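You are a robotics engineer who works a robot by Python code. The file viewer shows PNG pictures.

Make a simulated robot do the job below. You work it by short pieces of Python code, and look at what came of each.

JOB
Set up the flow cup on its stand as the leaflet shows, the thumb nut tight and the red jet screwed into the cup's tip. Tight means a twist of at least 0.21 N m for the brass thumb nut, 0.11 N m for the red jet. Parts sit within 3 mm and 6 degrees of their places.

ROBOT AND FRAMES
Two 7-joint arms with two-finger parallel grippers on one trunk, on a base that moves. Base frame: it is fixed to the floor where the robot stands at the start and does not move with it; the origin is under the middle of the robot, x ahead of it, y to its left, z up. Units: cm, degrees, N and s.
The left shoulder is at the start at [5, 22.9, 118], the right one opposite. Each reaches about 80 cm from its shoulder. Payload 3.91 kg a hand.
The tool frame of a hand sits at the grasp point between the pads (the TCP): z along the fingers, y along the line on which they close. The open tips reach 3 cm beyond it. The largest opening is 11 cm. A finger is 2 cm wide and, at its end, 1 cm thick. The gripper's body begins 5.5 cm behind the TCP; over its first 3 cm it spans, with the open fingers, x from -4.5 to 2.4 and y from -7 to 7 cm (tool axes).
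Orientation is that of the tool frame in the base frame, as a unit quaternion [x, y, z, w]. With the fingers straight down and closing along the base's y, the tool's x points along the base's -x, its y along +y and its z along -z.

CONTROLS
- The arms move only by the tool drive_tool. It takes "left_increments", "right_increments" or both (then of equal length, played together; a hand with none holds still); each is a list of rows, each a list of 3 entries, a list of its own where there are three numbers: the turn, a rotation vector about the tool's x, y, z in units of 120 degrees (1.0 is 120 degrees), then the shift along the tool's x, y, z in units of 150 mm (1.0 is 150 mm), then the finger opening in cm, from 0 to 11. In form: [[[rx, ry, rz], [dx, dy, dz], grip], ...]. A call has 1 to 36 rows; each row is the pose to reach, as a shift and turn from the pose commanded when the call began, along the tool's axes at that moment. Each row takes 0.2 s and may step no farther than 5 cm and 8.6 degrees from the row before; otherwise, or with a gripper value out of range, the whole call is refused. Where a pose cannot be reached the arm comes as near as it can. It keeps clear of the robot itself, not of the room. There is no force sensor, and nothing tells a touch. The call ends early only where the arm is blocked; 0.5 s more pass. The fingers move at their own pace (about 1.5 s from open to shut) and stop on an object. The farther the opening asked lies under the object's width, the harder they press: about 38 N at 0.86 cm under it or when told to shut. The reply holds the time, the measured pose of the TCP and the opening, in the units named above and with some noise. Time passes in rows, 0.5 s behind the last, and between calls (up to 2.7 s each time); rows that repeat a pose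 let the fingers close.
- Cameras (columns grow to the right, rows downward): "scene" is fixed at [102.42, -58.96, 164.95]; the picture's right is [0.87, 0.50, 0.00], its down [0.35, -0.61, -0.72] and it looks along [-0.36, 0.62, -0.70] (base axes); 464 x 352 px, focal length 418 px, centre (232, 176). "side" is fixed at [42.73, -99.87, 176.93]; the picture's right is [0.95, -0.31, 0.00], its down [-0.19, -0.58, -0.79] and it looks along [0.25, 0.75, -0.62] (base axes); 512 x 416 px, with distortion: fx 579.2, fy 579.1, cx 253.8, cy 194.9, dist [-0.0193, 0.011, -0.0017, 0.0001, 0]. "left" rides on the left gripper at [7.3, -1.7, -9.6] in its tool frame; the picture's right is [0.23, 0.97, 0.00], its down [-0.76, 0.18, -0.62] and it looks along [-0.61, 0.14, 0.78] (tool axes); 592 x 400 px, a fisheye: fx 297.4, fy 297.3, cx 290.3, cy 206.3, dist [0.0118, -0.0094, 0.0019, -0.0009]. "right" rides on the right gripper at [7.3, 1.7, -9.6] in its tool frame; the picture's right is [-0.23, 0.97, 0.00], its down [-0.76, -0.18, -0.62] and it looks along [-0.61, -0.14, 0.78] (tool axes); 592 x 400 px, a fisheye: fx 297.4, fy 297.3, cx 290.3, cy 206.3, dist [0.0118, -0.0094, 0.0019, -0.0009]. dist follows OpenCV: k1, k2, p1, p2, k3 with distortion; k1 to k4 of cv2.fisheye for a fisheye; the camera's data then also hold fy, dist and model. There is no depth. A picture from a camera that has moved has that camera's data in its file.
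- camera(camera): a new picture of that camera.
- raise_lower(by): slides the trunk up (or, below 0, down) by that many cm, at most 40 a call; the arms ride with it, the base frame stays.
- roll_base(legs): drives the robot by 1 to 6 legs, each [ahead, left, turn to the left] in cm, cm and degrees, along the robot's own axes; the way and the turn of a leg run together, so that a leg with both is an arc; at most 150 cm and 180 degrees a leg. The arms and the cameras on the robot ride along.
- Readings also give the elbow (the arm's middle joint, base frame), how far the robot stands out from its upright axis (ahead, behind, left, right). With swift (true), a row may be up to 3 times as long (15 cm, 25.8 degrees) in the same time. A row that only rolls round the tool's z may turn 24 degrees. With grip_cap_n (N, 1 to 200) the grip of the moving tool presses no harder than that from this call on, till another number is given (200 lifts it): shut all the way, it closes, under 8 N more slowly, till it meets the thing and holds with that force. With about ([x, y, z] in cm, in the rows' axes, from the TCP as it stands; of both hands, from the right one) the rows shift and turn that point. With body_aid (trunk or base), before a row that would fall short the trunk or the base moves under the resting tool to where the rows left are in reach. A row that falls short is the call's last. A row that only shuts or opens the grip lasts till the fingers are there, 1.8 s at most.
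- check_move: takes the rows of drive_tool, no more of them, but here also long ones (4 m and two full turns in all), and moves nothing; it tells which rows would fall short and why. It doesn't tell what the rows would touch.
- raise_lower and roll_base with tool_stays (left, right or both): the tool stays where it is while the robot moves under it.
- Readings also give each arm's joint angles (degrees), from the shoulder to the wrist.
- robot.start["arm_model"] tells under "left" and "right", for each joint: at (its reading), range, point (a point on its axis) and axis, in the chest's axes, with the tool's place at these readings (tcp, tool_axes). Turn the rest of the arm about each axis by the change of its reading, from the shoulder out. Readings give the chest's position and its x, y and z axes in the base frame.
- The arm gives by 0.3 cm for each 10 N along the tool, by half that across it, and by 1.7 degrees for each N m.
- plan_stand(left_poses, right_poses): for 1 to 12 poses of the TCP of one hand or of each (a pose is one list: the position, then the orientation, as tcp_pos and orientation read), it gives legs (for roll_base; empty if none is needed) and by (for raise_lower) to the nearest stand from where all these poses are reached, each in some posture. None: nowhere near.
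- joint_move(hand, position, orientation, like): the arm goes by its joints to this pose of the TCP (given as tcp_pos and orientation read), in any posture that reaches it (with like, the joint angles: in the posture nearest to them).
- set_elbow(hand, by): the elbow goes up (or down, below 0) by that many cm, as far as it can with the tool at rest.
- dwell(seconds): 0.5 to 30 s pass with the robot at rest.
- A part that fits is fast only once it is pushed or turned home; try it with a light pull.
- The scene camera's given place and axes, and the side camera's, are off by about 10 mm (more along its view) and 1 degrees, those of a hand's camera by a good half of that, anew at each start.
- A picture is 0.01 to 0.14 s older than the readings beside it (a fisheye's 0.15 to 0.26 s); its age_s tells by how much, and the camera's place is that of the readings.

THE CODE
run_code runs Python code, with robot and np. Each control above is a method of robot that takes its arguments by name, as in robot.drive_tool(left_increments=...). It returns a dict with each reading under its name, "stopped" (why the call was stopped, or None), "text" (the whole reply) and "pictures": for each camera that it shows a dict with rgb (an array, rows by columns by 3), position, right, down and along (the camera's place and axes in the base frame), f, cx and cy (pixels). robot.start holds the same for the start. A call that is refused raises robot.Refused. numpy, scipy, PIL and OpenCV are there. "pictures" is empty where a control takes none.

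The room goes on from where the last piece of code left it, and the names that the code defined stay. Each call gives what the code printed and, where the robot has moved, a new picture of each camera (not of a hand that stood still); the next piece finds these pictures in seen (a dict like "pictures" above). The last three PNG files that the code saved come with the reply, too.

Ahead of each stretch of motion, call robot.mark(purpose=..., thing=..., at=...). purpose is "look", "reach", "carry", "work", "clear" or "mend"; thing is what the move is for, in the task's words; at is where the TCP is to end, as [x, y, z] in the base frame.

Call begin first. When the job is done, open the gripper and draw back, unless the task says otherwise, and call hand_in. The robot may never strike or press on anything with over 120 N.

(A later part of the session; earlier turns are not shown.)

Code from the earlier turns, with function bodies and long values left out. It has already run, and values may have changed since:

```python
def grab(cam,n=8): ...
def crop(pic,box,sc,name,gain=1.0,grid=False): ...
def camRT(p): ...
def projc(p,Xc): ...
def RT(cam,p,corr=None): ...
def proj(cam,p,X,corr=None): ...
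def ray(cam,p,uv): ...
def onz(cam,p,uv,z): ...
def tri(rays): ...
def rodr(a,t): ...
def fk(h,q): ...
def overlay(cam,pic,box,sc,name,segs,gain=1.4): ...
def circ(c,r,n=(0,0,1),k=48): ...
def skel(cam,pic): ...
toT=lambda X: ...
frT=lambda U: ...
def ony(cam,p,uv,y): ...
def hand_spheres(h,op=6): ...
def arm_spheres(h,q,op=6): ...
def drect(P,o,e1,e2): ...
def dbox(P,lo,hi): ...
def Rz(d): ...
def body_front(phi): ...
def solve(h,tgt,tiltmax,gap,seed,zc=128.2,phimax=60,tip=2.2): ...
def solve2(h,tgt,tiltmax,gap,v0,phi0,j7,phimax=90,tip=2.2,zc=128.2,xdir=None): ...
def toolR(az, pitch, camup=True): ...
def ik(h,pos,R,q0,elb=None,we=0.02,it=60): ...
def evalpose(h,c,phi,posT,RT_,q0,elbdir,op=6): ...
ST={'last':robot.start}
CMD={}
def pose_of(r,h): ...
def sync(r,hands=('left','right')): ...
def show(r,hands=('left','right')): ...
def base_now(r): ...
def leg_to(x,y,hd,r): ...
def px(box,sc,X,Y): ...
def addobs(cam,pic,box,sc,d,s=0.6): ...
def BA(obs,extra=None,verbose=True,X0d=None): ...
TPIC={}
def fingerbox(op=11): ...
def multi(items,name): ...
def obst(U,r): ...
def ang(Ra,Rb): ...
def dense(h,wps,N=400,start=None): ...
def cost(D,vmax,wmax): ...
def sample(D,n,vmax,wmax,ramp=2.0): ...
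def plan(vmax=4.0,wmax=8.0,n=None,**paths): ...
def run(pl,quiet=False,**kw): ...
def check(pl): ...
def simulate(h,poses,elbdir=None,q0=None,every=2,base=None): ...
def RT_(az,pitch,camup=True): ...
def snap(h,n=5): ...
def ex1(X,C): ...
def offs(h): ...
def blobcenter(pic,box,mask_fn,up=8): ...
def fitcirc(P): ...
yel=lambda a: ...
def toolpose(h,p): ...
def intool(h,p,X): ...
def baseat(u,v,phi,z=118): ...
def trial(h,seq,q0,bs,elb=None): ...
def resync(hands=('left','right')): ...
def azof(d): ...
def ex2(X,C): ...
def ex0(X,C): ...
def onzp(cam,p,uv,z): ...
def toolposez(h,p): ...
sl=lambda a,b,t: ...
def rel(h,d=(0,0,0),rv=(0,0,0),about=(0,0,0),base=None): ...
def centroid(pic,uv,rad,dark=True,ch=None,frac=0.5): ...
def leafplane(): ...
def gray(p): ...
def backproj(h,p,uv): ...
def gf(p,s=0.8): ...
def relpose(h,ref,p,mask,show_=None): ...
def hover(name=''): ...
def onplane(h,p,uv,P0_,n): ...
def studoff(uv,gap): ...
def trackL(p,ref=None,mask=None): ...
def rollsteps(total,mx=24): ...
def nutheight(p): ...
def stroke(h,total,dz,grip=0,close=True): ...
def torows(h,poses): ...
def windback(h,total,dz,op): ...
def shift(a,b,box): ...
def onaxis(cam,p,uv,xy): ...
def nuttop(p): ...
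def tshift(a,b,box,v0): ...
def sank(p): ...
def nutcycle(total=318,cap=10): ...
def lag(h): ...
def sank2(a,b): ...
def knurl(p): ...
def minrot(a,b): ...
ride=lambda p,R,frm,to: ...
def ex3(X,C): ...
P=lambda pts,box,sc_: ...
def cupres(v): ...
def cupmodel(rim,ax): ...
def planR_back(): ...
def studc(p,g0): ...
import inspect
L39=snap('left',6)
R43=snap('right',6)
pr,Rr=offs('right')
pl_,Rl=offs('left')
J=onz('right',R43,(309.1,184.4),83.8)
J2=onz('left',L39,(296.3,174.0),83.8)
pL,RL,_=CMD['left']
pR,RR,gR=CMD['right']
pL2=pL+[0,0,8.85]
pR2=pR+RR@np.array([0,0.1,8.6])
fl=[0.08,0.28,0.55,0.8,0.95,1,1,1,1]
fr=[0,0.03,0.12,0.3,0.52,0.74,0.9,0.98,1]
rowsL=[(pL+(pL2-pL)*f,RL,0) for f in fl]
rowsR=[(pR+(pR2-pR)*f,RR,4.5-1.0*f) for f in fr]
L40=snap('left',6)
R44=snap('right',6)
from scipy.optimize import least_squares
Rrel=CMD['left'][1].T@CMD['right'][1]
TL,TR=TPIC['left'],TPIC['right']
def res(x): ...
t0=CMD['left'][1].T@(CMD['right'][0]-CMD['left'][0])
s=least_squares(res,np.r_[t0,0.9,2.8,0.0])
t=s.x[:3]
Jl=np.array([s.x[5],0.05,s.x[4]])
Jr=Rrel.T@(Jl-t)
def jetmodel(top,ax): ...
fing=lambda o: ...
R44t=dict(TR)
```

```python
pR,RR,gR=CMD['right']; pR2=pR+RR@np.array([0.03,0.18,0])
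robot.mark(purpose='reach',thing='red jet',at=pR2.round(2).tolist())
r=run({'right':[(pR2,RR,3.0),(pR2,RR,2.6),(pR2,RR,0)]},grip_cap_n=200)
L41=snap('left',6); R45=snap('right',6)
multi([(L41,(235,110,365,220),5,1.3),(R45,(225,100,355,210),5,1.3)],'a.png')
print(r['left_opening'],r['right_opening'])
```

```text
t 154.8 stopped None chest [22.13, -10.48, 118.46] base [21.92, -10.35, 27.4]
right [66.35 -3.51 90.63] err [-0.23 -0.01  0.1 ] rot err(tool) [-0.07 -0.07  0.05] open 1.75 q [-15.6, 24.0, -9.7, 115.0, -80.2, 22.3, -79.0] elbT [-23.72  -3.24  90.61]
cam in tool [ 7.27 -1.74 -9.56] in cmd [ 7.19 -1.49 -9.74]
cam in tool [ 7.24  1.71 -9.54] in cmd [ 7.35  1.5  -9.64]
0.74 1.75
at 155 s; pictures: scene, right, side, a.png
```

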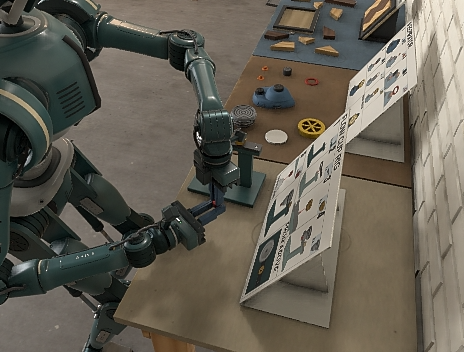

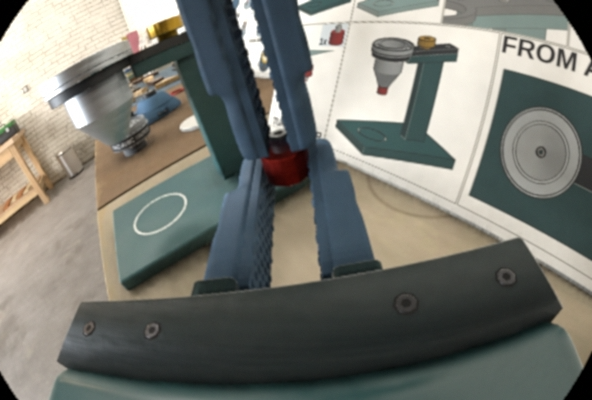

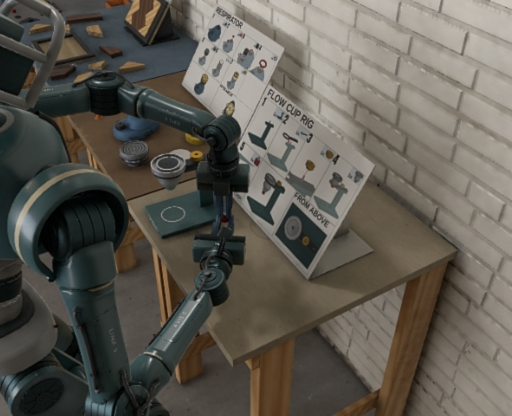

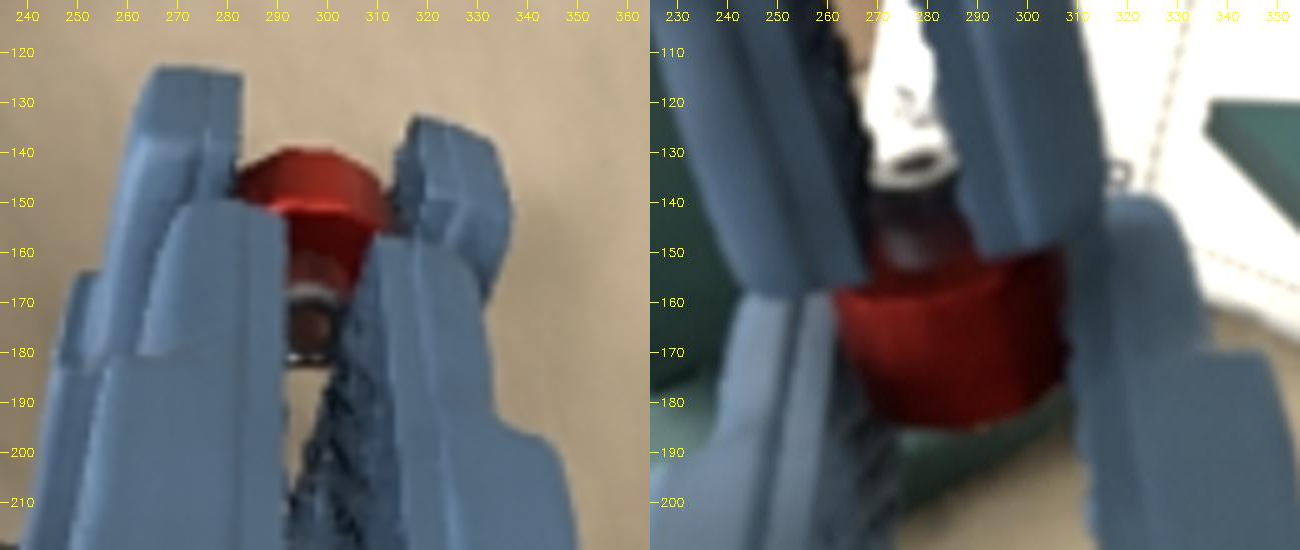

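```python
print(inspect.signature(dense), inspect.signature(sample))
cupc=np.array([57.28,12.95])
pL,RL,_=CMD['left']; pR,RR,gR=CMD['right']
Rlook=RT_(113,75)
camT=camRT(TPIC['left'])[1]; print(camT)
plook=np.r_[cupc,0]-Rlook@camT; plook[2]=103.3; print('plook',plook,'cam',plook+Rlook@camT)
JR=np.array([2.12,0.0,2.04])
pRend=np.r_[cupc,90.8]-RR@JR; print('pRend',pRend)
wl=[(pL+[0,0,3.0],RL,3.0),(pL+[-1.0,1.3,6.6],sl(RL,Rlook,0.3),5.5),(pL+[-3.3,5.0,8.0],sl(RL,Rlook,0.65),8.0),(plook,Rlook,9.2)]
wr=[(pR+(pRend-pR)*np.array([0.5,0.5,0.9]),RR,0),(pRend,RR,0)]
CMD['left'][2]=2.2
pl=plan(left=wl,vmax=3.0,wmax=7.5); prr=plan(right=wr,vmax=2.6,n=len(pl['left'])-3)
CMD['left'][2]=0
rowsL=[(pL,RL,2.2)]+pl['left']; rowsR=[(pR,RR,0)]*4+prr['right']
print(len(rowsL),len(rowsR))
for a,b in zip(rowsL,rowsR): print(a[0].round(1),round(float(a[2]),1),b[0].round(1))
simulate('left',rowsL,every=3); simulate('right',rowsR,every=3)
print(robot.check_move(left_increments=torows('left',rowsL),right_increments=torows('right',rowsR))['text'][:600])
```

```text
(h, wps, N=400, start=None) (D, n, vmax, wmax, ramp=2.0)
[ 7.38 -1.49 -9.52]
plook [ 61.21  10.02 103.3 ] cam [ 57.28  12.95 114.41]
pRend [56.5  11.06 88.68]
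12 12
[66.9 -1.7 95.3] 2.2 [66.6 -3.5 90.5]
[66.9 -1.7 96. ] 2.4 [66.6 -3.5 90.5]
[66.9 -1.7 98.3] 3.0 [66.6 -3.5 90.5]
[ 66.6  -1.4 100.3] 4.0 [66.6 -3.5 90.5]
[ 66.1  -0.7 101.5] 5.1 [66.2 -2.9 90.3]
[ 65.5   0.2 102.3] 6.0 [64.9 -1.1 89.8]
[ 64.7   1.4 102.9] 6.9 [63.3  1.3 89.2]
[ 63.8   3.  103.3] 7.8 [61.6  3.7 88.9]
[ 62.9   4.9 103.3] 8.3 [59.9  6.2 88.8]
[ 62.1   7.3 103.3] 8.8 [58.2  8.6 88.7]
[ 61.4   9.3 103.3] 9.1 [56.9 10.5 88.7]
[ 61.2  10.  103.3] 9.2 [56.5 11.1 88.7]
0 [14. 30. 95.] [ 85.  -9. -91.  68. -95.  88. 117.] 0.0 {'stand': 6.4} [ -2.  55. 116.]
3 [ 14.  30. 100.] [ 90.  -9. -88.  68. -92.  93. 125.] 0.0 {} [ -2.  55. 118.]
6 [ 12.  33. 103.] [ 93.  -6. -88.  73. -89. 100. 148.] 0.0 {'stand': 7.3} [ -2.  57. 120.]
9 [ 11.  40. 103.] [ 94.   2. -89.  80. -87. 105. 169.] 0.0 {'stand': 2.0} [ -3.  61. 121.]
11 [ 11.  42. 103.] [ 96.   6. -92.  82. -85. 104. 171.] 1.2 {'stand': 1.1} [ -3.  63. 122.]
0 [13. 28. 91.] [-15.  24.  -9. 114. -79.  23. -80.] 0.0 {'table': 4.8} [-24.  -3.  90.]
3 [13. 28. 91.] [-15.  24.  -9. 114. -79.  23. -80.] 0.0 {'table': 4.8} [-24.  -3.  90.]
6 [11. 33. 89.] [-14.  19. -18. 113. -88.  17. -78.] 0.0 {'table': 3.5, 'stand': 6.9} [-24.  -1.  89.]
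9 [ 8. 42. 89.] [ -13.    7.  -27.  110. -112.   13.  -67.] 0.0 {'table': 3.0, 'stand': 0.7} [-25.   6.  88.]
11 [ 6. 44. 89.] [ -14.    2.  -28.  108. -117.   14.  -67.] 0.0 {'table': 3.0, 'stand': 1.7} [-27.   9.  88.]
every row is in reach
at 155 s; pictures: scene, side
```

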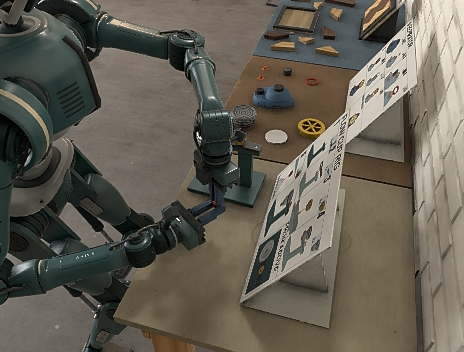

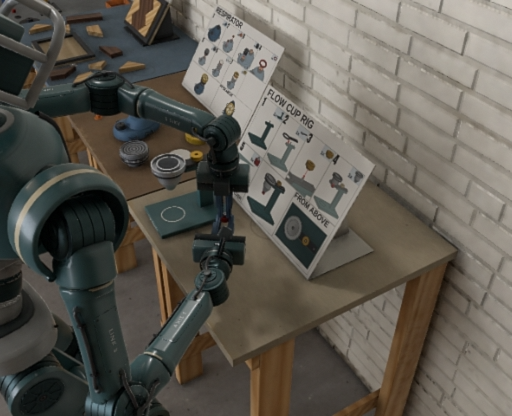

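```python
r=ST['last']; c=np.array(r['chest position']); Rc=np.array(r['chest axes']).T
q=np.array(r['right_joint angles'],float)
for i,(p,R,g) in enumerate(rowsR):
    q,err=ik('right',Rc.T@(p-c),Rc.T@R,q,None,it=20); Pp,rr,tc,Rt,pts=arm_spheres('right',q,1.75); B=c+Pp@Rc.T; o=obst(toT(B),rr)
    k=np.argmin(o['stand']); print(i,o['stand'][k].round(1),B[k].round(1),rr[k],(R.T@(B[k]-p)).round(1))
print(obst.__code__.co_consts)
```

```text
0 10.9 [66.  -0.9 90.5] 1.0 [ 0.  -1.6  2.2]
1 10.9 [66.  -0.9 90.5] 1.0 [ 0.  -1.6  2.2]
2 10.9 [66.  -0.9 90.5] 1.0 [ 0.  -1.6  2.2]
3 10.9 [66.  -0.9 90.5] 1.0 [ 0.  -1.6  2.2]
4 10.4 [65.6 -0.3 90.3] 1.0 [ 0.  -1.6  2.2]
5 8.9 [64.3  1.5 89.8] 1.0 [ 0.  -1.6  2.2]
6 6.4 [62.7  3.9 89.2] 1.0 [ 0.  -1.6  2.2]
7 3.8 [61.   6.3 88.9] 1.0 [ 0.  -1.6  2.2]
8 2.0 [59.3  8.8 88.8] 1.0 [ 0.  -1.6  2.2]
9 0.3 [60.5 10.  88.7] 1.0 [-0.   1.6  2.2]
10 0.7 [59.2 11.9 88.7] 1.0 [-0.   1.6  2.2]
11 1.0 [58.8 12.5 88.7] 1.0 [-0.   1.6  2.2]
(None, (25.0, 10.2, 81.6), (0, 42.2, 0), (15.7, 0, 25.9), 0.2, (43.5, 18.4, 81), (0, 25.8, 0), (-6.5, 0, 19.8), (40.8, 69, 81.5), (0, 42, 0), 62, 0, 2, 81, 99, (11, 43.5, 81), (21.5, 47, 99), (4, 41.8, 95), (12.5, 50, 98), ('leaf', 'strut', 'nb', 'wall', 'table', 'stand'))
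at 155 s; pictures: none, as the robot has not moved
```

```python
Rlook=RT_(98,75)
plook=np.r_[cupc,0]-Rlook@camT; plook[2]=103.4; print('plook',plook,'cam',plook+Rlook@camT)
wl=[(pL+[0,0,3.0],RL,3.0),(pL+[-1.0,1.3,6.6],sl(RL,Rlook,0.3),5.5),(pL+[-3.5,5.0,8.1],sl(RL,Rlook,0.65),8.0),(plook,Rlook,9.2)]
CMD['left'][2]=2.2
pl=plan(left=wl,vmax=2.6,wmax=6.5); prr=plan(right=wr,vmax=2.4,n=len(pl['left'])-2)
CMD['left'][2]=0
rowsL=[(pL,RL,2.2)]+pl['left']; rowsR=[(pR,RR,0)]*3+prr['right']
print(len(rowsL),len(rowsR))
for a,b in zip(rowsL,rowsR): print(a[0].round(1),round(float(a[2]),1),b[0].round(1))
simulate('left',rowsL,every=4)
print(robot.check_move(left_increments=torows('left',rowsL),right_increments=torows('right',rowsR))['text'][:600])
robot.mark(purpose='clear',thing='red jet',at=pL.round(2).tolist())
r=run({'left':rowsL[:1]},quiet=True)
print(r['left_opening'],r['right_opening'])
robot.mark(purpose='carry',thing='red jet',at=pRend.round(2).tolist())
r=run({'left':rowsL[1:],'right':rowsR[1:]})
L42=snap('left',8); R46=snap('right',8)
crop(L42,(0,0,592,400),2,'a.png',1.2,50)
crop(R46,(0,0,592,400),2,'b.png',1.2,50)
```

```text
plook [ 60.32   9.1  103.4 ] cam [ 57.28  12.95 114.51]
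12 12
[66.9 -1.7 95.3] 2.2 [66.6 -3.5 90.5]
[66.9 -1.7 95.9] 2.3 [66.6 -3.5 90.5]
[66.9 -1.7 97.7] 2.8 [66.6 -3.5 90.5]
[66.7 -1.5 99.8] 3.8 [66.2 -3.  90.4]
[ 66.2  -0.8 101.3] 4.9 [65.2 -1.5 89.9]
[ 65.6   0.1 102.3] 5.9 [63.8  0.6 89.3]
[ 64.6   1.4 103. ] 6.9 [62.3  2.7 89. ]
[ 63.6   3.  103.4] 7.8 [60.9  4.8 88.8]
[ 62.5   4.8 103.4] 8.4 [59.4  6.9 88.7]
[ 61.4   7.  103.4] 8.8 [58.   9.  88.7]
[ 60.6   8.6 103.4] 9.1 [56.9 10.5 88.7]
[ 60.3   9.1 103.4] 9.2 [56.5 11.1 88.7]
0 [14. 30. 95.] [ 85.  -9. -91.  68. -95.  88. 117.] 0.0 {'stand': 6.4} [ -2.  55. 116.]
4 [ 13.  31. 101.] [ 91.  -9. -88.  70. -91.  95. 129.] 0.0 {'stand': 8.7} [ -2.  56. 119.]
8 [ 11.  37. 103.] [ 95.  -0. -89.  81. -90. 102. 154.] 0.0 {'stand': 4.3} [ -2.  60. 121.]
11 [ 10.  42. 103.] [ 95.   6. -90.  88. -89. 105. 164.] 0.0 {'stand': 1.3} [ -3.  64. 121.]
every row is in reach
2.22 1.76
t 159.5 stopped None chest [21.93, -10.49, 118.29] base [21.92, -10.35, 27.4]
left [ 60.41   9.01 103.51] err [ 0.09 -0.09  0.11] rot err(tool) [-0.07  0.02 -0.17] open 9.18 q [101.0, 5.5, -96.8, 87.2, -82.9, 99.2, 163.8] elbT [ -3.65  63.18 124.23]
right [56.52 11.1  88.78] err [0.02 0.04 0.1 ] rot err(tool) [0.11 0.   0.  ] open 1.76 q [-8.9, 9.7, -35.8, 108.9, -150.7, 6.8, -26.6] elbT [-23.37   5.25  87.53]
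cam in tool [ 7.23 -1.67 -9.44] in cmd [ 7.13 -1.65 -9.58]
cam in tool [ 7.18  1.51 -9.62] in cmd [ 7.28  1.52 -9.57]
at 159 s; pictures: scene, right, left, side, a.png, b.png
```

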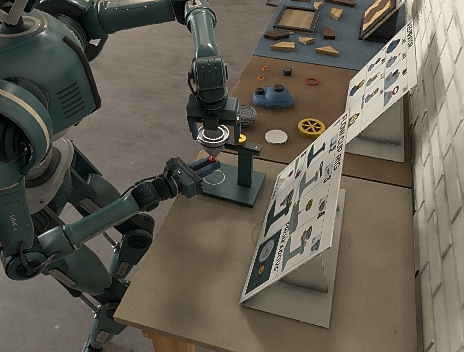

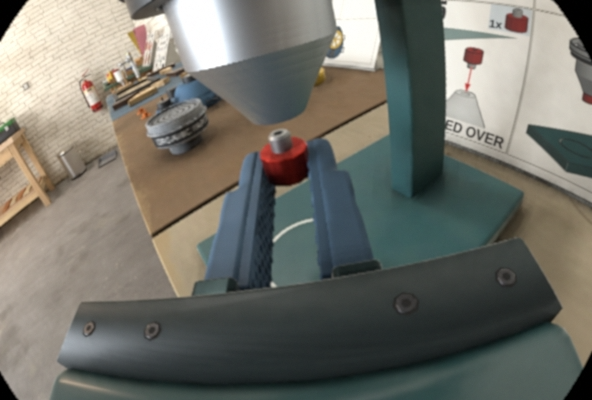

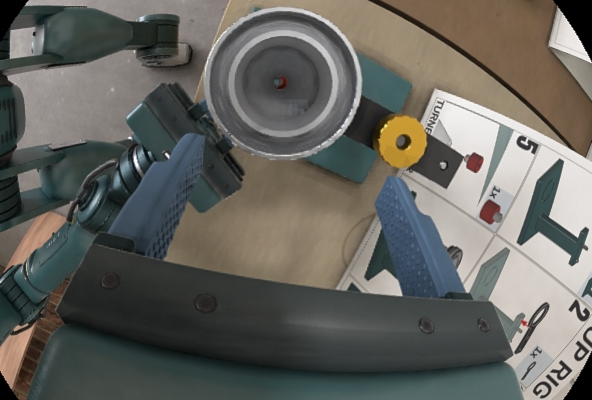

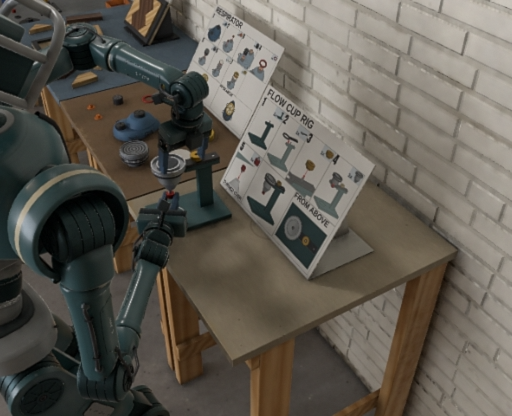

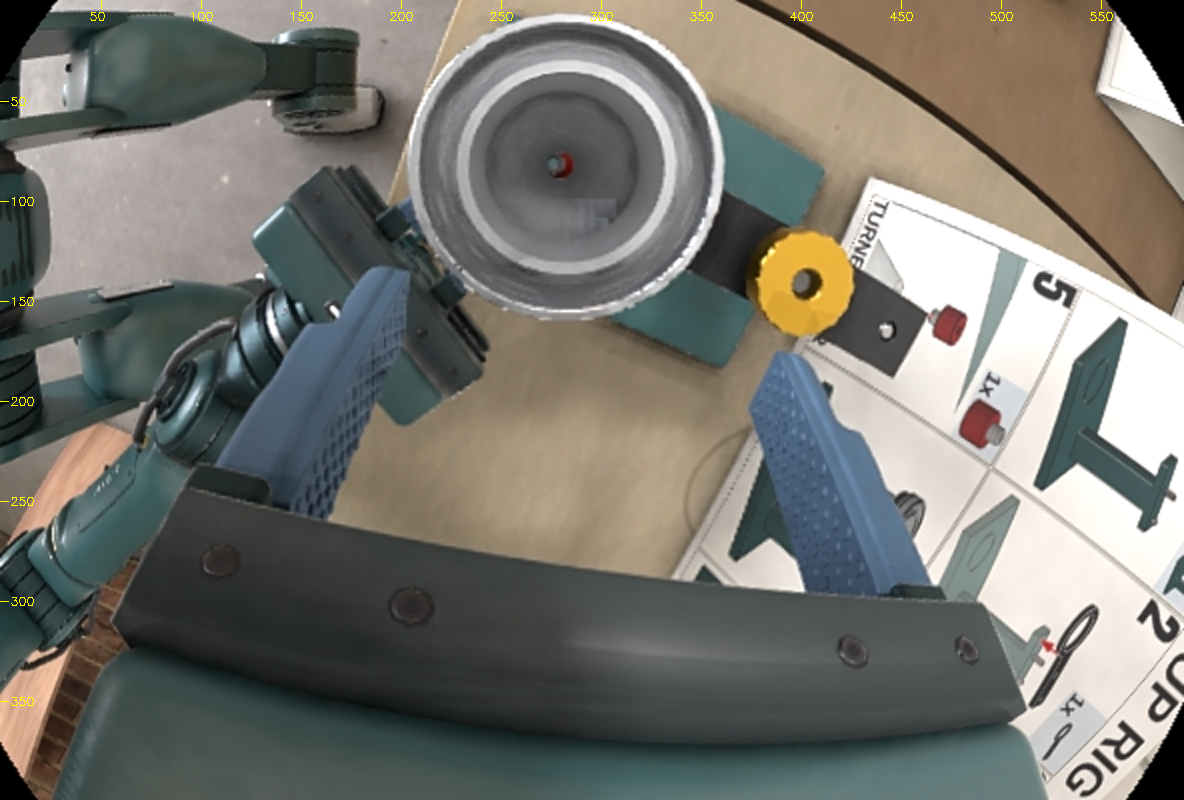

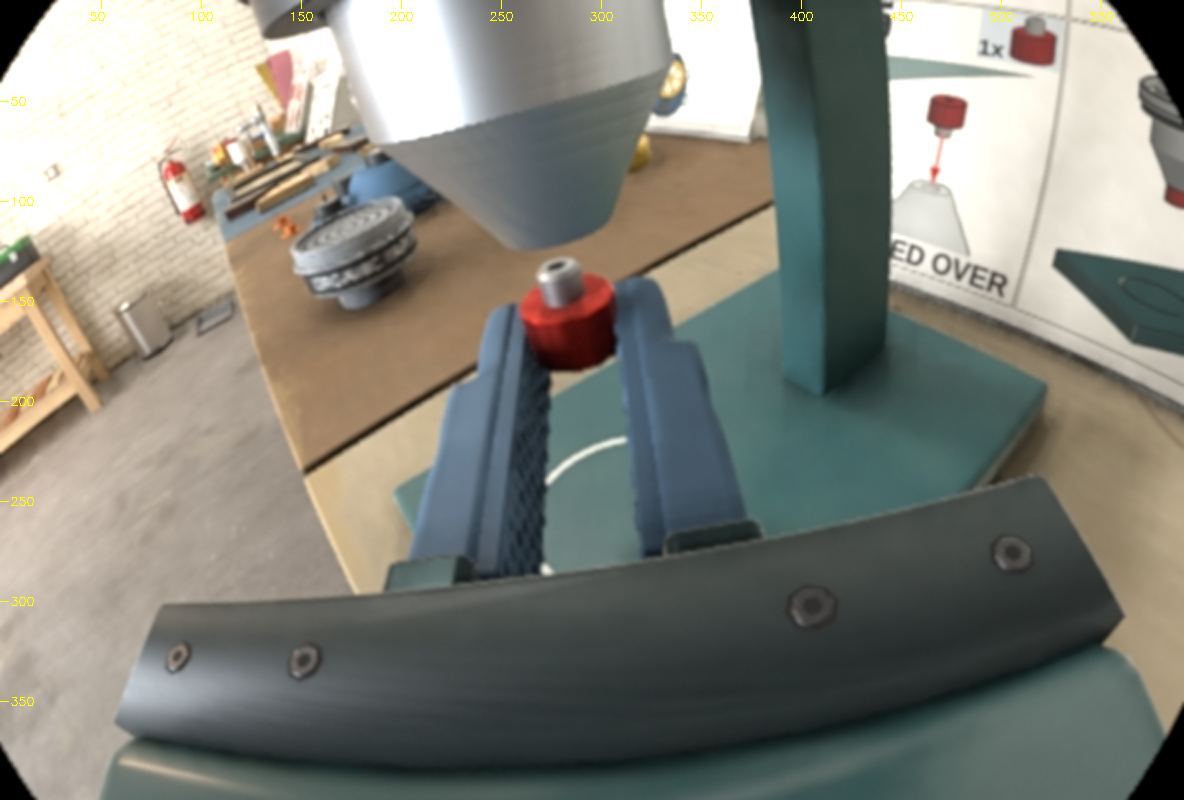

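```python
L42=snap('left',16)
multi([(L42,(262,64,298,100),18,1.4),(R46,(235,85,325,190),6,1.3)],'a.png')
```

```text
cam in tool [ 7.23 -1.67 -9.44] in cmd [ 7.13 -1.65 -9.58]
at 159 s; pictures: a.png
```

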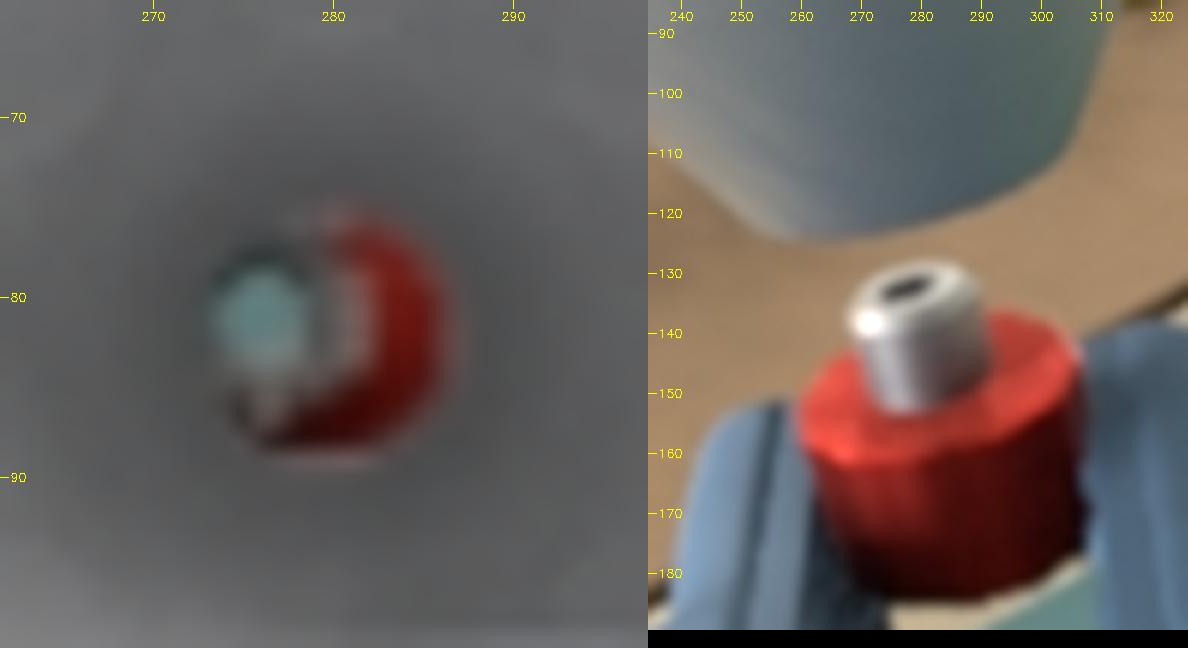

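```python
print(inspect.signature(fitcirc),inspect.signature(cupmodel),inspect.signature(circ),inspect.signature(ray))
im=L42['rgb']; red=im[...,0]-0.5*(im[...,1]+im[...,2])
np.set_printoptions(linewidth=200)
print(np.arange(270,290)); print(red[72:92,270:290].round().astype(int))
print(im[72:92,270:290,1].round().astype(int))
```

```text
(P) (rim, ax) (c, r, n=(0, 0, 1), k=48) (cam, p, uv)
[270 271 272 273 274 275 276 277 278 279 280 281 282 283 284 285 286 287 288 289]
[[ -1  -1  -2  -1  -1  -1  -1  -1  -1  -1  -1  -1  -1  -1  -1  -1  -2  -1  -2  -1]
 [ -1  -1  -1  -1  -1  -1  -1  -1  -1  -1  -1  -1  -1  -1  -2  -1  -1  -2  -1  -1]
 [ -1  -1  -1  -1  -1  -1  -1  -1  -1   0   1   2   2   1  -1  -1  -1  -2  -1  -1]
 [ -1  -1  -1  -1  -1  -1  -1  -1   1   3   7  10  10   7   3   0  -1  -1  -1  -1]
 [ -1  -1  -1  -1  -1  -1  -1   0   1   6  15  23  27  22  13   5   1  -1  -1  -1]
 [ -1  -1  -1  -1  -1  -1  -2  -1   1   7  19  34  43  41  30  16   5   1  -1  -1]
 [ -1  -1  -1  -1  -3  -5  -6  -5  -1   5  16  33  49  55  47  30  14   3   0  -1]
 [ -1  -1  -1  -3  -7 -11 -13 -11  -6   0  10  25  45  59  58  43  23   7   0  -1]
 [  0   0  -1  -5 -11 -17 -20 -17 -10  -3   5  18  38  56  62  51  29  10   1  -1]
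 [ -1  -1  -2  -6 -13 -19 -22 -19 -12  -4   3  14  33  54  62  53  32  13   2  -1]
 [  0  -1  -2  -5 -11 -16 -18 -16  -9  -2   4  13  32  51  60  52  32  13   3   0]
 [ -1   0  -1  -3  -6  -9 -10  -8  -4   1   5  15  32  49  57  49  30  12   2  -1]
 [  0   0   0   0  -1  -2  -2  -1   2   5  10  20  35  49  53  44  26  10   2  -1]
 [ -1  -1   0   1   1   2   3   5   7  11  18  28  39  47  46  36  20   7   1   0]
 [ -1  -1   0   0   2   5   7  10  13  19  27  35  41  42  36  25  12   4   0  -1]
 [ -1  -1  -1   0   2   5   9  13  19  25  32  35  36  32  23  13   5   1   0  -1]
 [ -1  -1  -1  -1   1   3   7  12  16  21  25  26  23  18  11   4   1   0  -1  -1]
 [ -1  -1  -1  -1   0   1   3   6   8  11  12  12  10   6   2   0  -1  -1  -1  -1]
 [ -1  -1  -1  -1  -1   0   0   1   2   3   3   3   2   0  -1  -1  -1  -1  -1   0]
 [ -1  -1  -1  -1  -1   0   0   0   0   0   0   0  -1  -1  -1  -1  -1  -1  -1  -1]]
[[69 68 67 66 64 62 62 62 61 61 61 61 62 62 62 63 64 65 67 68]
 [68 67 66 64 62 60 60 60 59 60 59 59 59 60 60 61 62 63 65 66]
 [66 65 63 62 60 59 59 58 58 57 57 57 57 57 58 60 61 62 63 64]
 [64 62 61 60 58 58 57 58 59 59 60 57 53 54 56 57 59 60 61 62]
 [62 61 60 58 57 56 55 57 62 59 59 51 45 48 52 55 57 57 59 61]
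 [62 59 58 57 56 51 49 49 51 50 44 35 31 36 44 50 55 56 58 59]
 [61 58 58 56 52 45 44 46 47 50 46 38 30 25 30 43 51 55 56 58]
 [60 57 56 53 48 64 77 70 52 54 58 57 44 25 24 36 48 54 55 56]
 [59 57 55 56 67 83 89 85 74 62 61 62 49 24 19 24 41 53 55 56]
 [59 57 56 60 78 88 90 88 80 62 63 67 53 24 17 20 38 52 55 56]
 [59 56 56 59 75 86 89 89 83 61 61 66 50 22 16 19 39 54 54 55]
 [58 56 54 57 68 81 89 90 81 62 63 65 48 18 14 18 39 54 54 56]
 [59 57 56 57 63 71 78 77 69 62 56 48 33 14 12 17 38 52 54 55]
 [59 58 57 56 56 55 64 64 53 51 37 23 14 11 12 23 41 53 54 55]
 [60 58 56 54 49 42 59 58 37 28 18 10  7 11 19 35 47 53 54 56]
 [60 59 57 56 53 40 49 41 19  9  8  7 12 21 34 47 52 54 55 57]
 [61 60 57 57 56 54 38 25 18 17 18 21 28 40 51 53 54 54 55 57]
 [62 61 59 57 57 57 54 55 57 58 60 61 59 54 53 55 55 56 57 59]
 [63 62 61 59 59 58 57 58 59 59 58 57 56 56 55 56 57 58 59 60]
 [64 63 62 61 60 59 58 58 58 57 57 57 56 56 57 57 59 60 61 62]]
at 159 s; pictures: none, as the robot has not moved
```

```python
H=onz('left',L42,(279.7,82.0),91.7); S=onz('left',L42,(276.3,81.25),90.85)
print('hole',H,'stub',S,'shift',H-S,'cam',L42['position'])
# rim centre from radial edges
def radial_edges(pic,c,r0,r1,sign,n=72,ch=1):
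    from scipy.ndimage import map_coordinates
    im=pic['rgb'][...,ch]; out=[]
    for a in np.linspace(0,2*np.pi,n,endpoint=False):
        rs=np.arange(r0,r1,0.1); xs=c[0]+rs*np.cos(a); ys=c[1]+rs*np.sin(a)
        v=map_coordinates(im,[ys,xs],order=3,mode='nearest'); g=sign*np.gradient(v); k=np.argmax(g); out.append((xs[k],ys[k],g[k]))
    return np.array(out)
E=radial_edges(L42,(282.5,83),44,51.5,+1); E2=radial_edges(L42,(282.5,83),52,58,-1)
for e in (E,E2):
    Pts=np.array([onz('left',L42,u[:2],98.6) for u in e]); print(fitcirc(Pts[:,:2]))
# right camera: tip outline
R46t=dict(TPIC['right']); R46t['rgb']=R46['rgb']
Jr=onplane('right',R46t,(277.6,132.3),np.array([0,0,2.04]),np.array([0,0,1.])) if True else None
print('jet top tool',Jr)
d=RR.T@np.r_[(H-S)[:2],0]; print('shift in right tool',d)
tip=Jr+d+[0.85,0,0]
segs=jetmodel(Jr,[1,0,0])+[(circ(tip,1.15,(1,0,0)),(255,0,255)),(circ(tip+[2.85,0,0],2.83,(1,0,0)),(255,0,255))]
overlay('right',R46t,(180,30,340,190),6,'a.png',segs,1.3)
```

```text
hole [57.21 12.76 91.7 ] stub [56.98 12.67 90.85] shift [0.23 0.09 0.85] cam [ 57.22  12.65 114.5 ]
(array([57.23, 12.74]), np.float64(2.5683734911261844))
(array([57.23, 12.74]), np.float64(2.8877327628528824))
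jet top tool [[2.08 0.   2.04]]
shift in right tool [-0.    0.18  0.17]
at 159 s; pictures: a.png
```

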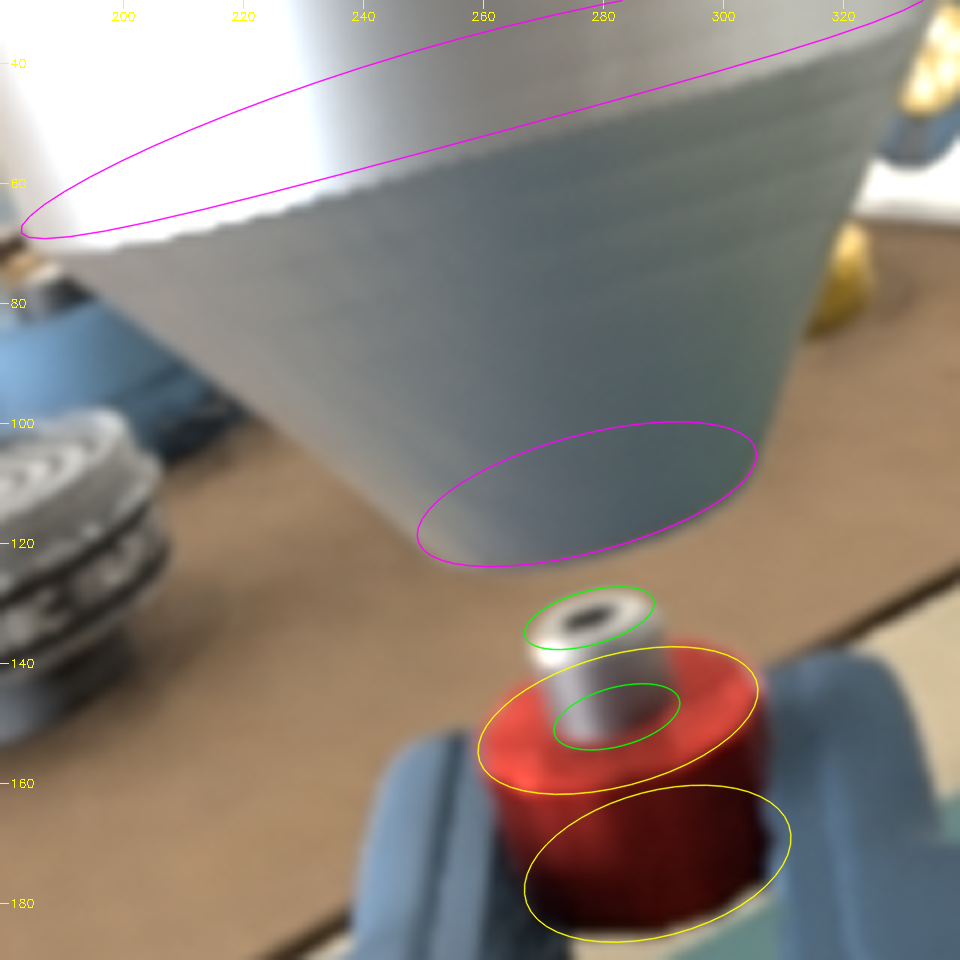

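```python
pR,RR,_=CMD['right']; pR2=pR+np.array([0.245,0.08,0.68])
robot.mark(purpose='carry',thing='red jet',at=pR2.round(2).tolist())
r=run({'right':[(pR+(pR2-pR)*np.array(f),RR,0) for f in ([0.6,0.6,0.4],[1,1,0.85],[1,1,1])]})
L43=snap('left',16); R47=snap('right',8)
multi([(L43,(262,64,298,100),18,1.4),(R47,(235,85,325,190),6,1.3)],'a.png')
im=L43['rgb']; red=im[...,0]-0.5*(im[...,1]+im[...,2])
print(red[72:92,270:290].round().astype(int))
print(im[72:92,270:290,1].round().astype(int))
```

```text
t 160.3 stopped None chest [21.92, -10.49, 118.29] base [21.92, -10.35, 27.4]
right [56.68 11.13 89.49] err [-0.07 -0.01  0.13] rot err(tool) [-0.12  0.    0.  ] open 1.76 q [-8.8, 9.3, -35.1, 109.9, -150.7, 8.4, -26.6] elbT [-23.09   5.36  87.62]
cam in tool [ 7.23 -1.68 -9.44] in cmd [ 7.14 -1.65 -9.61]
cam in tool [ 7.36  1.79 -9.53] in cmd [ 7.49  1.71 -9.57]
[[ -1  -1  -2  -2  -2  -1  -1  -1  -1  -1  -1  -1  -1  -1  -1  -1  -1  -1  -1  -1]
 [ -1  -1  -1  -1  -2  -1  -1  -1  -1  -1  -1  -1  -1  -1  -2  -2  -1  -1  -1  -1]
 [ -1  -1  -1  -1  -1  -1  -1  -1   0  -1  -1  -1  -1  -1  -1  -1  -1  -1  -1  -1]
 [ -1  -1  -1  -1  -1  -1   0   1   1   2   1   1   1   0  -1  -1  -1  -1  -1  -1]
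 [ -1  -1  -1  -1  -1   0   2   3   5   5   5   4   4   2   0  -1  -1  -1  -1  -1]
 [ -1  -1  -1  -1  -1   1   2   4   5   6   7   7   6   4   1   0  -1  -1  -1  -1]
 [ -1  -1  -1  -2  -2  -1   0   1   3   4   4   5   5   4   2   1   0  -1  -1  -1]
 [ -1  -1  -1  -2  -3  -4  -3  -3  -2  -2  -1   0   2   3   2   1   0   0  -1  -1]
 [ -1   0   0  -2  -4  -5  -5  -6  -7  -8  -8  -5  -1   1   2   2   1   0  -1  -1]
 [  0   1   2   0  -4  -6  -6  -8 -12 -15 -15 -10  -5  -1   1   2   1   0  -1  -1]
 [  0   2   4   3  -2  -5  -6 -10 -16 -19 -18 -13  -7  -1   1   2   1   0  -1  -1]
 [  0   2   6   6   3  -2  -4  -9 -15 -18 -17 -12  -6  -1   1   2   1   0  -1  -1]
 [  0   2   7  10   8   3  -1  -6 -11 -14 -13  -9  -4   0   2   2   1   0  -1  -1]
 [  0   2   6  10  12   9   4  -1  -5  -7  -7  -4   0   2   3   2   0   0  -1  -1]
 [ -1   0   3   8  12  12   9   5   2   0   0   1   3   4   4   2   0  -1  -1  -1]
 [ -1   0   1   4  10  13  14  12   9   6   5   5   6   6   5   2   0  -1  -1  -1]
 [ -1  -1   0   1   5  10  14  15  14  11   8   8   7   6   4   1  -1  -1  -1  -1]
 [ -1  -1  -1   0   2   5   9  11  11  10   8   6   5   4   1   0  -1  -1  -1  -1]
 [ -1  -1  -1  -1   0   1   3   5   5   5   4   3   1   1   0  -1  -1  -1  -1  -1]
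 [ -1  -1  -1  -1  -1   0   0   1   1   1   1   0   0  -1  -1  -1  -1  -1  -1  -1]]
[[ 68  67  66  65  63  63  62  62  61  61  61  61  61  62  63  63  64  65  67  68]
 [ 66  65  64  63  61  60  60  60  59  59  59  59  59  60  61  61  62  64  65  66]
 [ 64  63  62  61  60  59  58  58  57  57  58  58  58  58  59  60  60  61  63  64]
 [ 62  61  59  59  58  58  56  56  55  53  55  56  56  57  57  58  58  59  61  62]
 [ 60  59  58  57  57  53  51  51  51  52  54  53  53  57  56  56  57  58  60  61]
 [ 60  58  57  56  51  44  53  61  54  58  56  50  48  55  55  55  55  56  58  59]
 [ 59  57  55  50  39  66 112 124  75  64  60  53  45  43  51  57  56  55  57  58]
 [ 58  56  52  44  69 177 204 149  64  54  53  52  50  45  46  60  60  55  56  57]
 [ 58  54  49  71 165 219 150  73  53  68  54  53  54  46  43  49  52  54  55  56]
 [ 58  54  43  79 207 217 128  60  72  81  78  78  68  48  43  53  55  54  55  56]
 [ 57  54  39  65 174 160  97  64  81  84  84  83  72  50  43  55  55  54  54  56]
 [ 57  54  40  48 117 102  71  63  79  84  84  77  63  47  42  54  55  53  54  56]
 [ 58  56  44  37  68  72  61  58  70  80  78  64  51  43  43  57  58  55  54  56]
 [ 58  56  49  38  35  55  56  54  57  65  62  52  44  42  48  62  60  55  54  56]
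 [ 58  57  55  47  30  36  44  47  46  48  47  46  45  47  55  63  58  53  54  56]
 [ 58  57  57  56  50  30  28  32  38  49  49  49  48  50  59  57  55  54  55  57]
 [ 59  58  57  56  55  46  31  26  34  53  54  50  46  46  52  52  53  55  56  57]
 [ 60  59  57  56  56  56  54  55  56  54  53  56  56  52  52  53  54  56  57  58]
 [ 61  60  58  57  57  57  57  57  56  54  54  55  54  53  54  55  56  57  58  60]
 [ 63  62  61  60  59  58  58  57  57  56  56  56  55  55  56  56  57  58  60  61]]
at 160 s; pictures: scene, right, side, a.png
```

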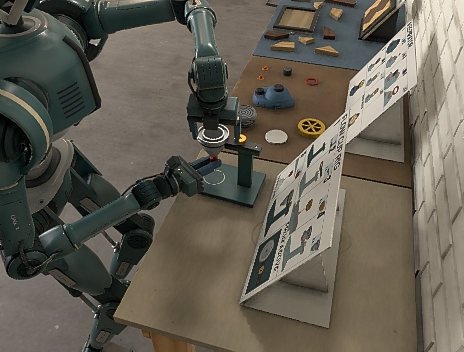

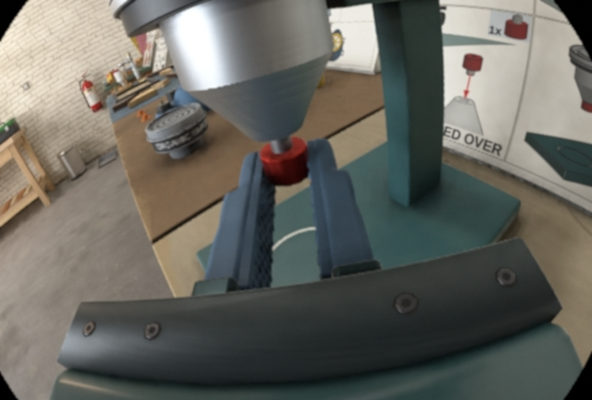

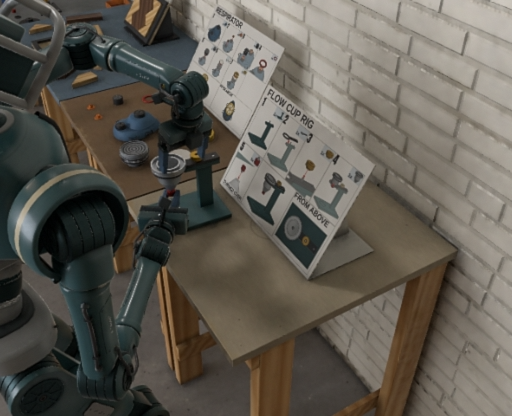

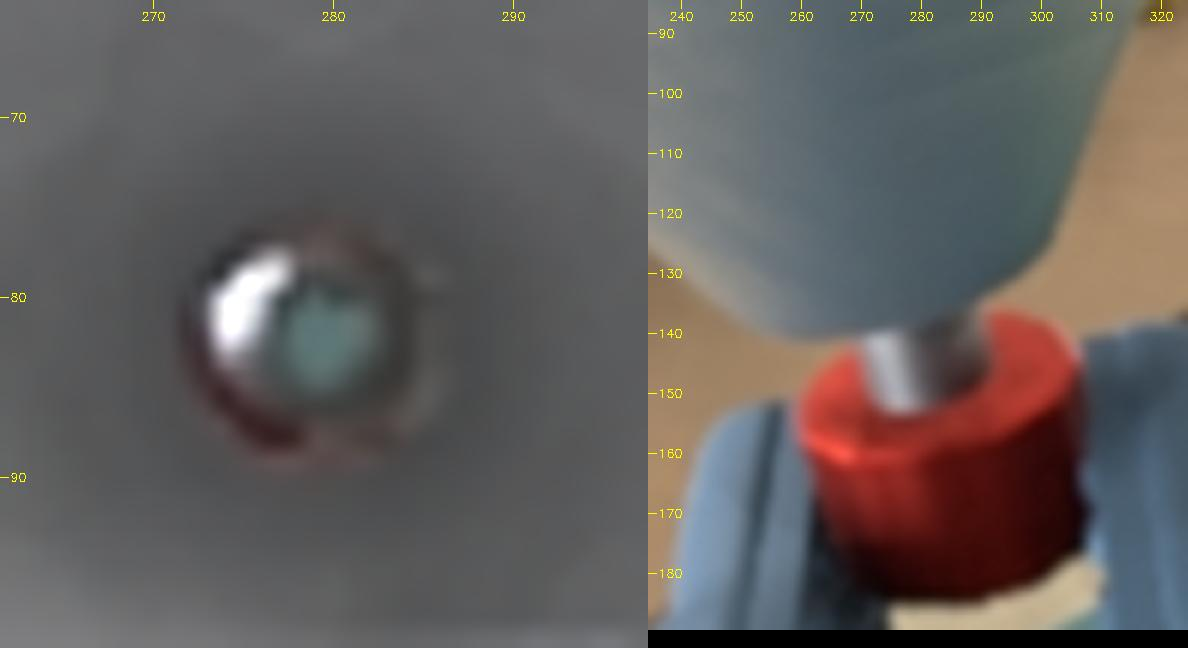

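```python
dlt=onz('left',L43,(279.0,82.2),91.6)-onz('left',L43,(279.5,82.0),91.6); print(dlt)
pR,RR,_=CMD['right']; pR2=pR+dlt+[0,0,0.4]
robot.mark(purpose='carry',thing='red jet',at=pR2.round(2).tolist())
r=run({'right':[(pR+dlt+[0,0,z],RR,0) for z in (0.08,0.2,0.3,0.4)]})
L44=snap('left',12); R48=snap('right',8)
multi([(L44,(262,64,298,100),18,1.4),(R48,(235,85,325,190),6,1.3)],'a.png')
def diffim(A,B,box,sc,name,g=4):
    d=np.clip(128+g*(B['rgb']-A['rgb']),0,255); crop({'rgb':d},box,sc,name,1.0,20)
diffim(L43,L44,(190,0,450,180),4,'b.png')
```

```text
[-0.02 -0.03  0.  ]
t 161.4 stopped None chest [21.91, -10.48, 118.29] base [21.92, -10.34, 27.4]
right [56.66 11.22 89.92] err [-0.07  0.11  0.16] rot err(tool) [ 0.11 -0.22 -0.04] open 1.76 q [-9.0, 9.0, -34.8, 110.7, -150.8, 9.3, -26.7] elbT [-23.32   5.78  87.7 ]
cam in tool [ 7.23 -1.68 -9.43] in cmd [ 7.15 -1.66 -9.6 ]
cam in tool [ 7.13  1.82 -9.71] in cmd [ 7.33  1.73 -9.6 ]
at 161 s; pictures: scene, right, side, a.png, b.png
```

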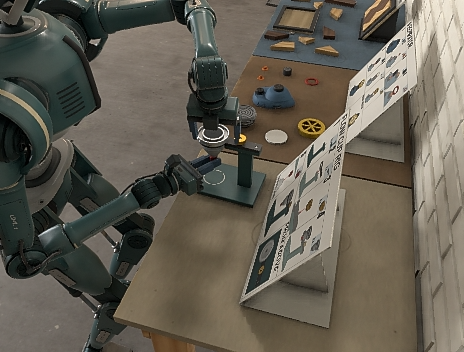

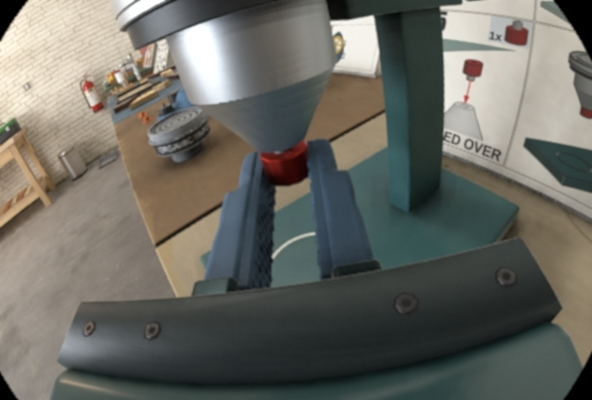

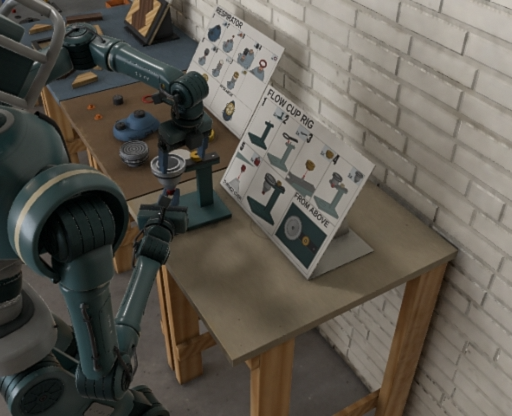

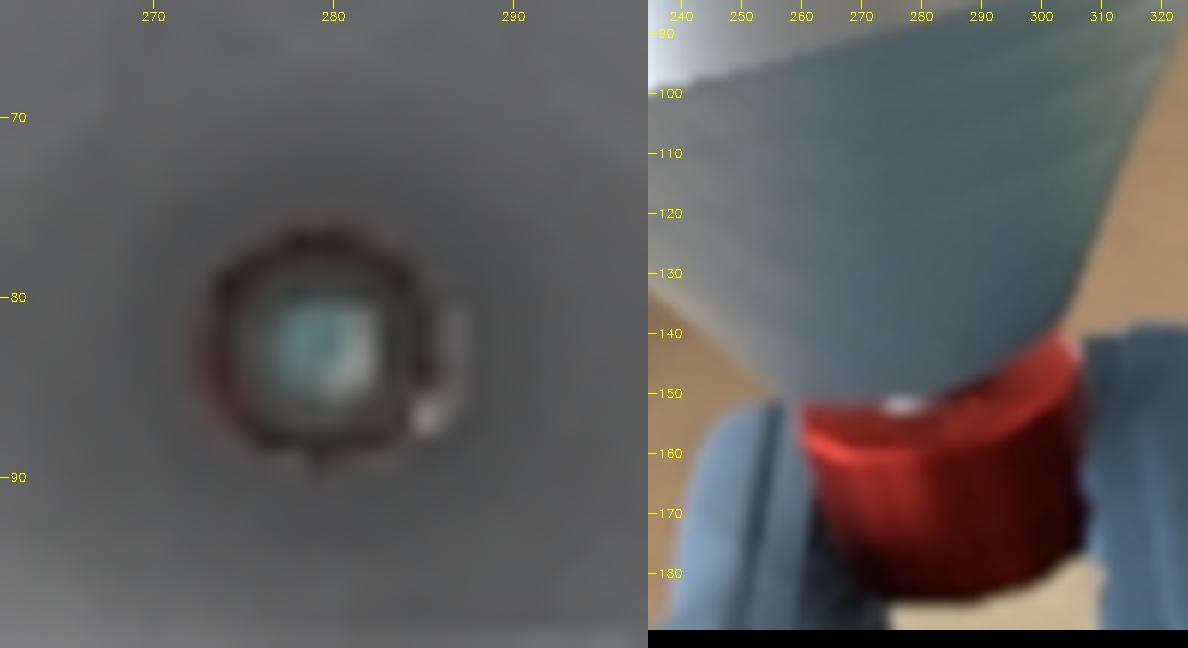

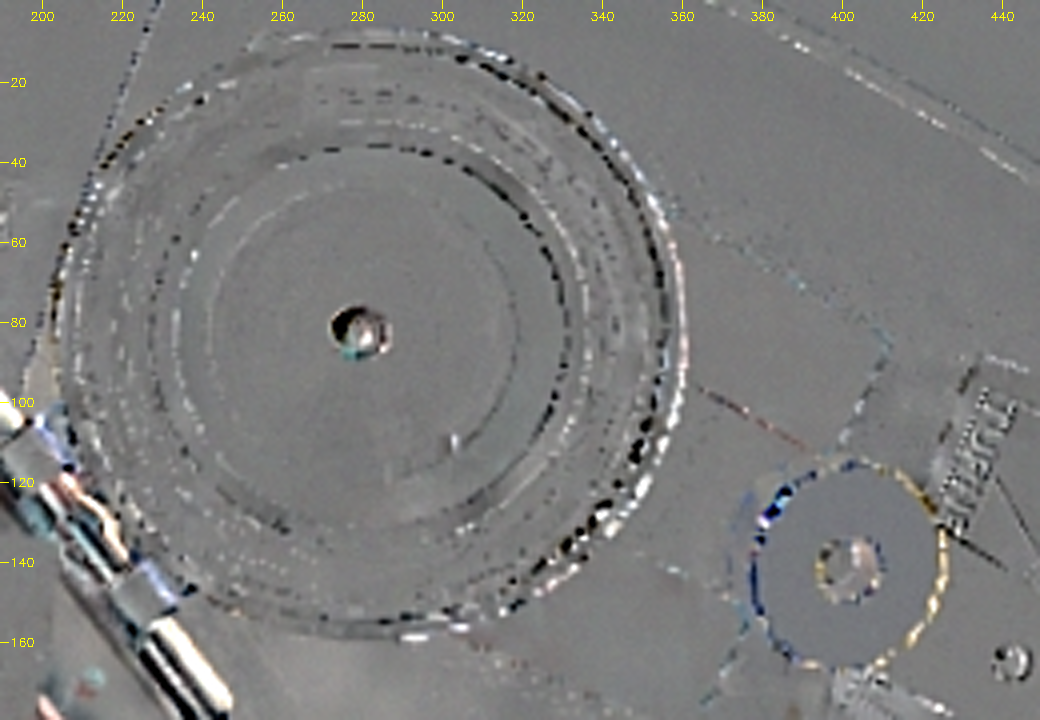

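```python
def tipedge(pic,xs=(262,266,270,284,288,292)):
    from scipy.ndimage import map_coordinates
    im=pic['rgb']; red=im[...,0]-0.5*(im[...,1]+im[...,2]); out=[]
    for x in xs:
        col=red[120:175,x]; k=np.argmax(col>22); y=120+k-1+(22-col[k-1])/(col[k]-col[k-1]); out.append(round(float(y),2))
    return out
print(tipedge(R48))
pR,RR,_=CMD['right']
robot.mark(purpose='work',thing='red jet',at=(pR+[0,0,0.2]).round(2).tolist())
r=run({'right':[(pR+[0,0,z],RR,0) for z in (0.07,0.14,0.2)]})
L45=snap('left',12); R49=snap('right',8); print(tipedge(R49))
multi([(L45,(262,64,298,100),18,1.4),(R49,(235,85,325,190),6,1.3)],'a.png')
diffim(L44,L45,(190,0,450,180),4,'b.png')
```

```text
[151.41, 151.77, 151.74, 151.02, 149.16, 146.93]
t 162.1 stopped None chest [21.93, -10.49, 118.29] base [21.92, -10.35, 27.4]
right [56.63 11.11 90.14] err [-0.1  -0.    0.18] rot err(tool) [-0.12 -0.31 -0.18] open 1.76 q [-9.1, 8.7, -34.5, 111.0, -151.0, 9.8, -26.8] elbT [-23.68   5.78  87.79]
cam in tool [ 7.22 -1.7  -9.45] in cmd [ 7.13 -1.64 -9.6 ]
cam in tool [ 7.14  1.71 -9.47] in cmd [ 7.38  1.58 -9.47]
[151.83, 152.5, 152.55, 151.21, 149.67, 147.56]
at 162 s; pictures: scene, right, side, a.png, b.png
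```

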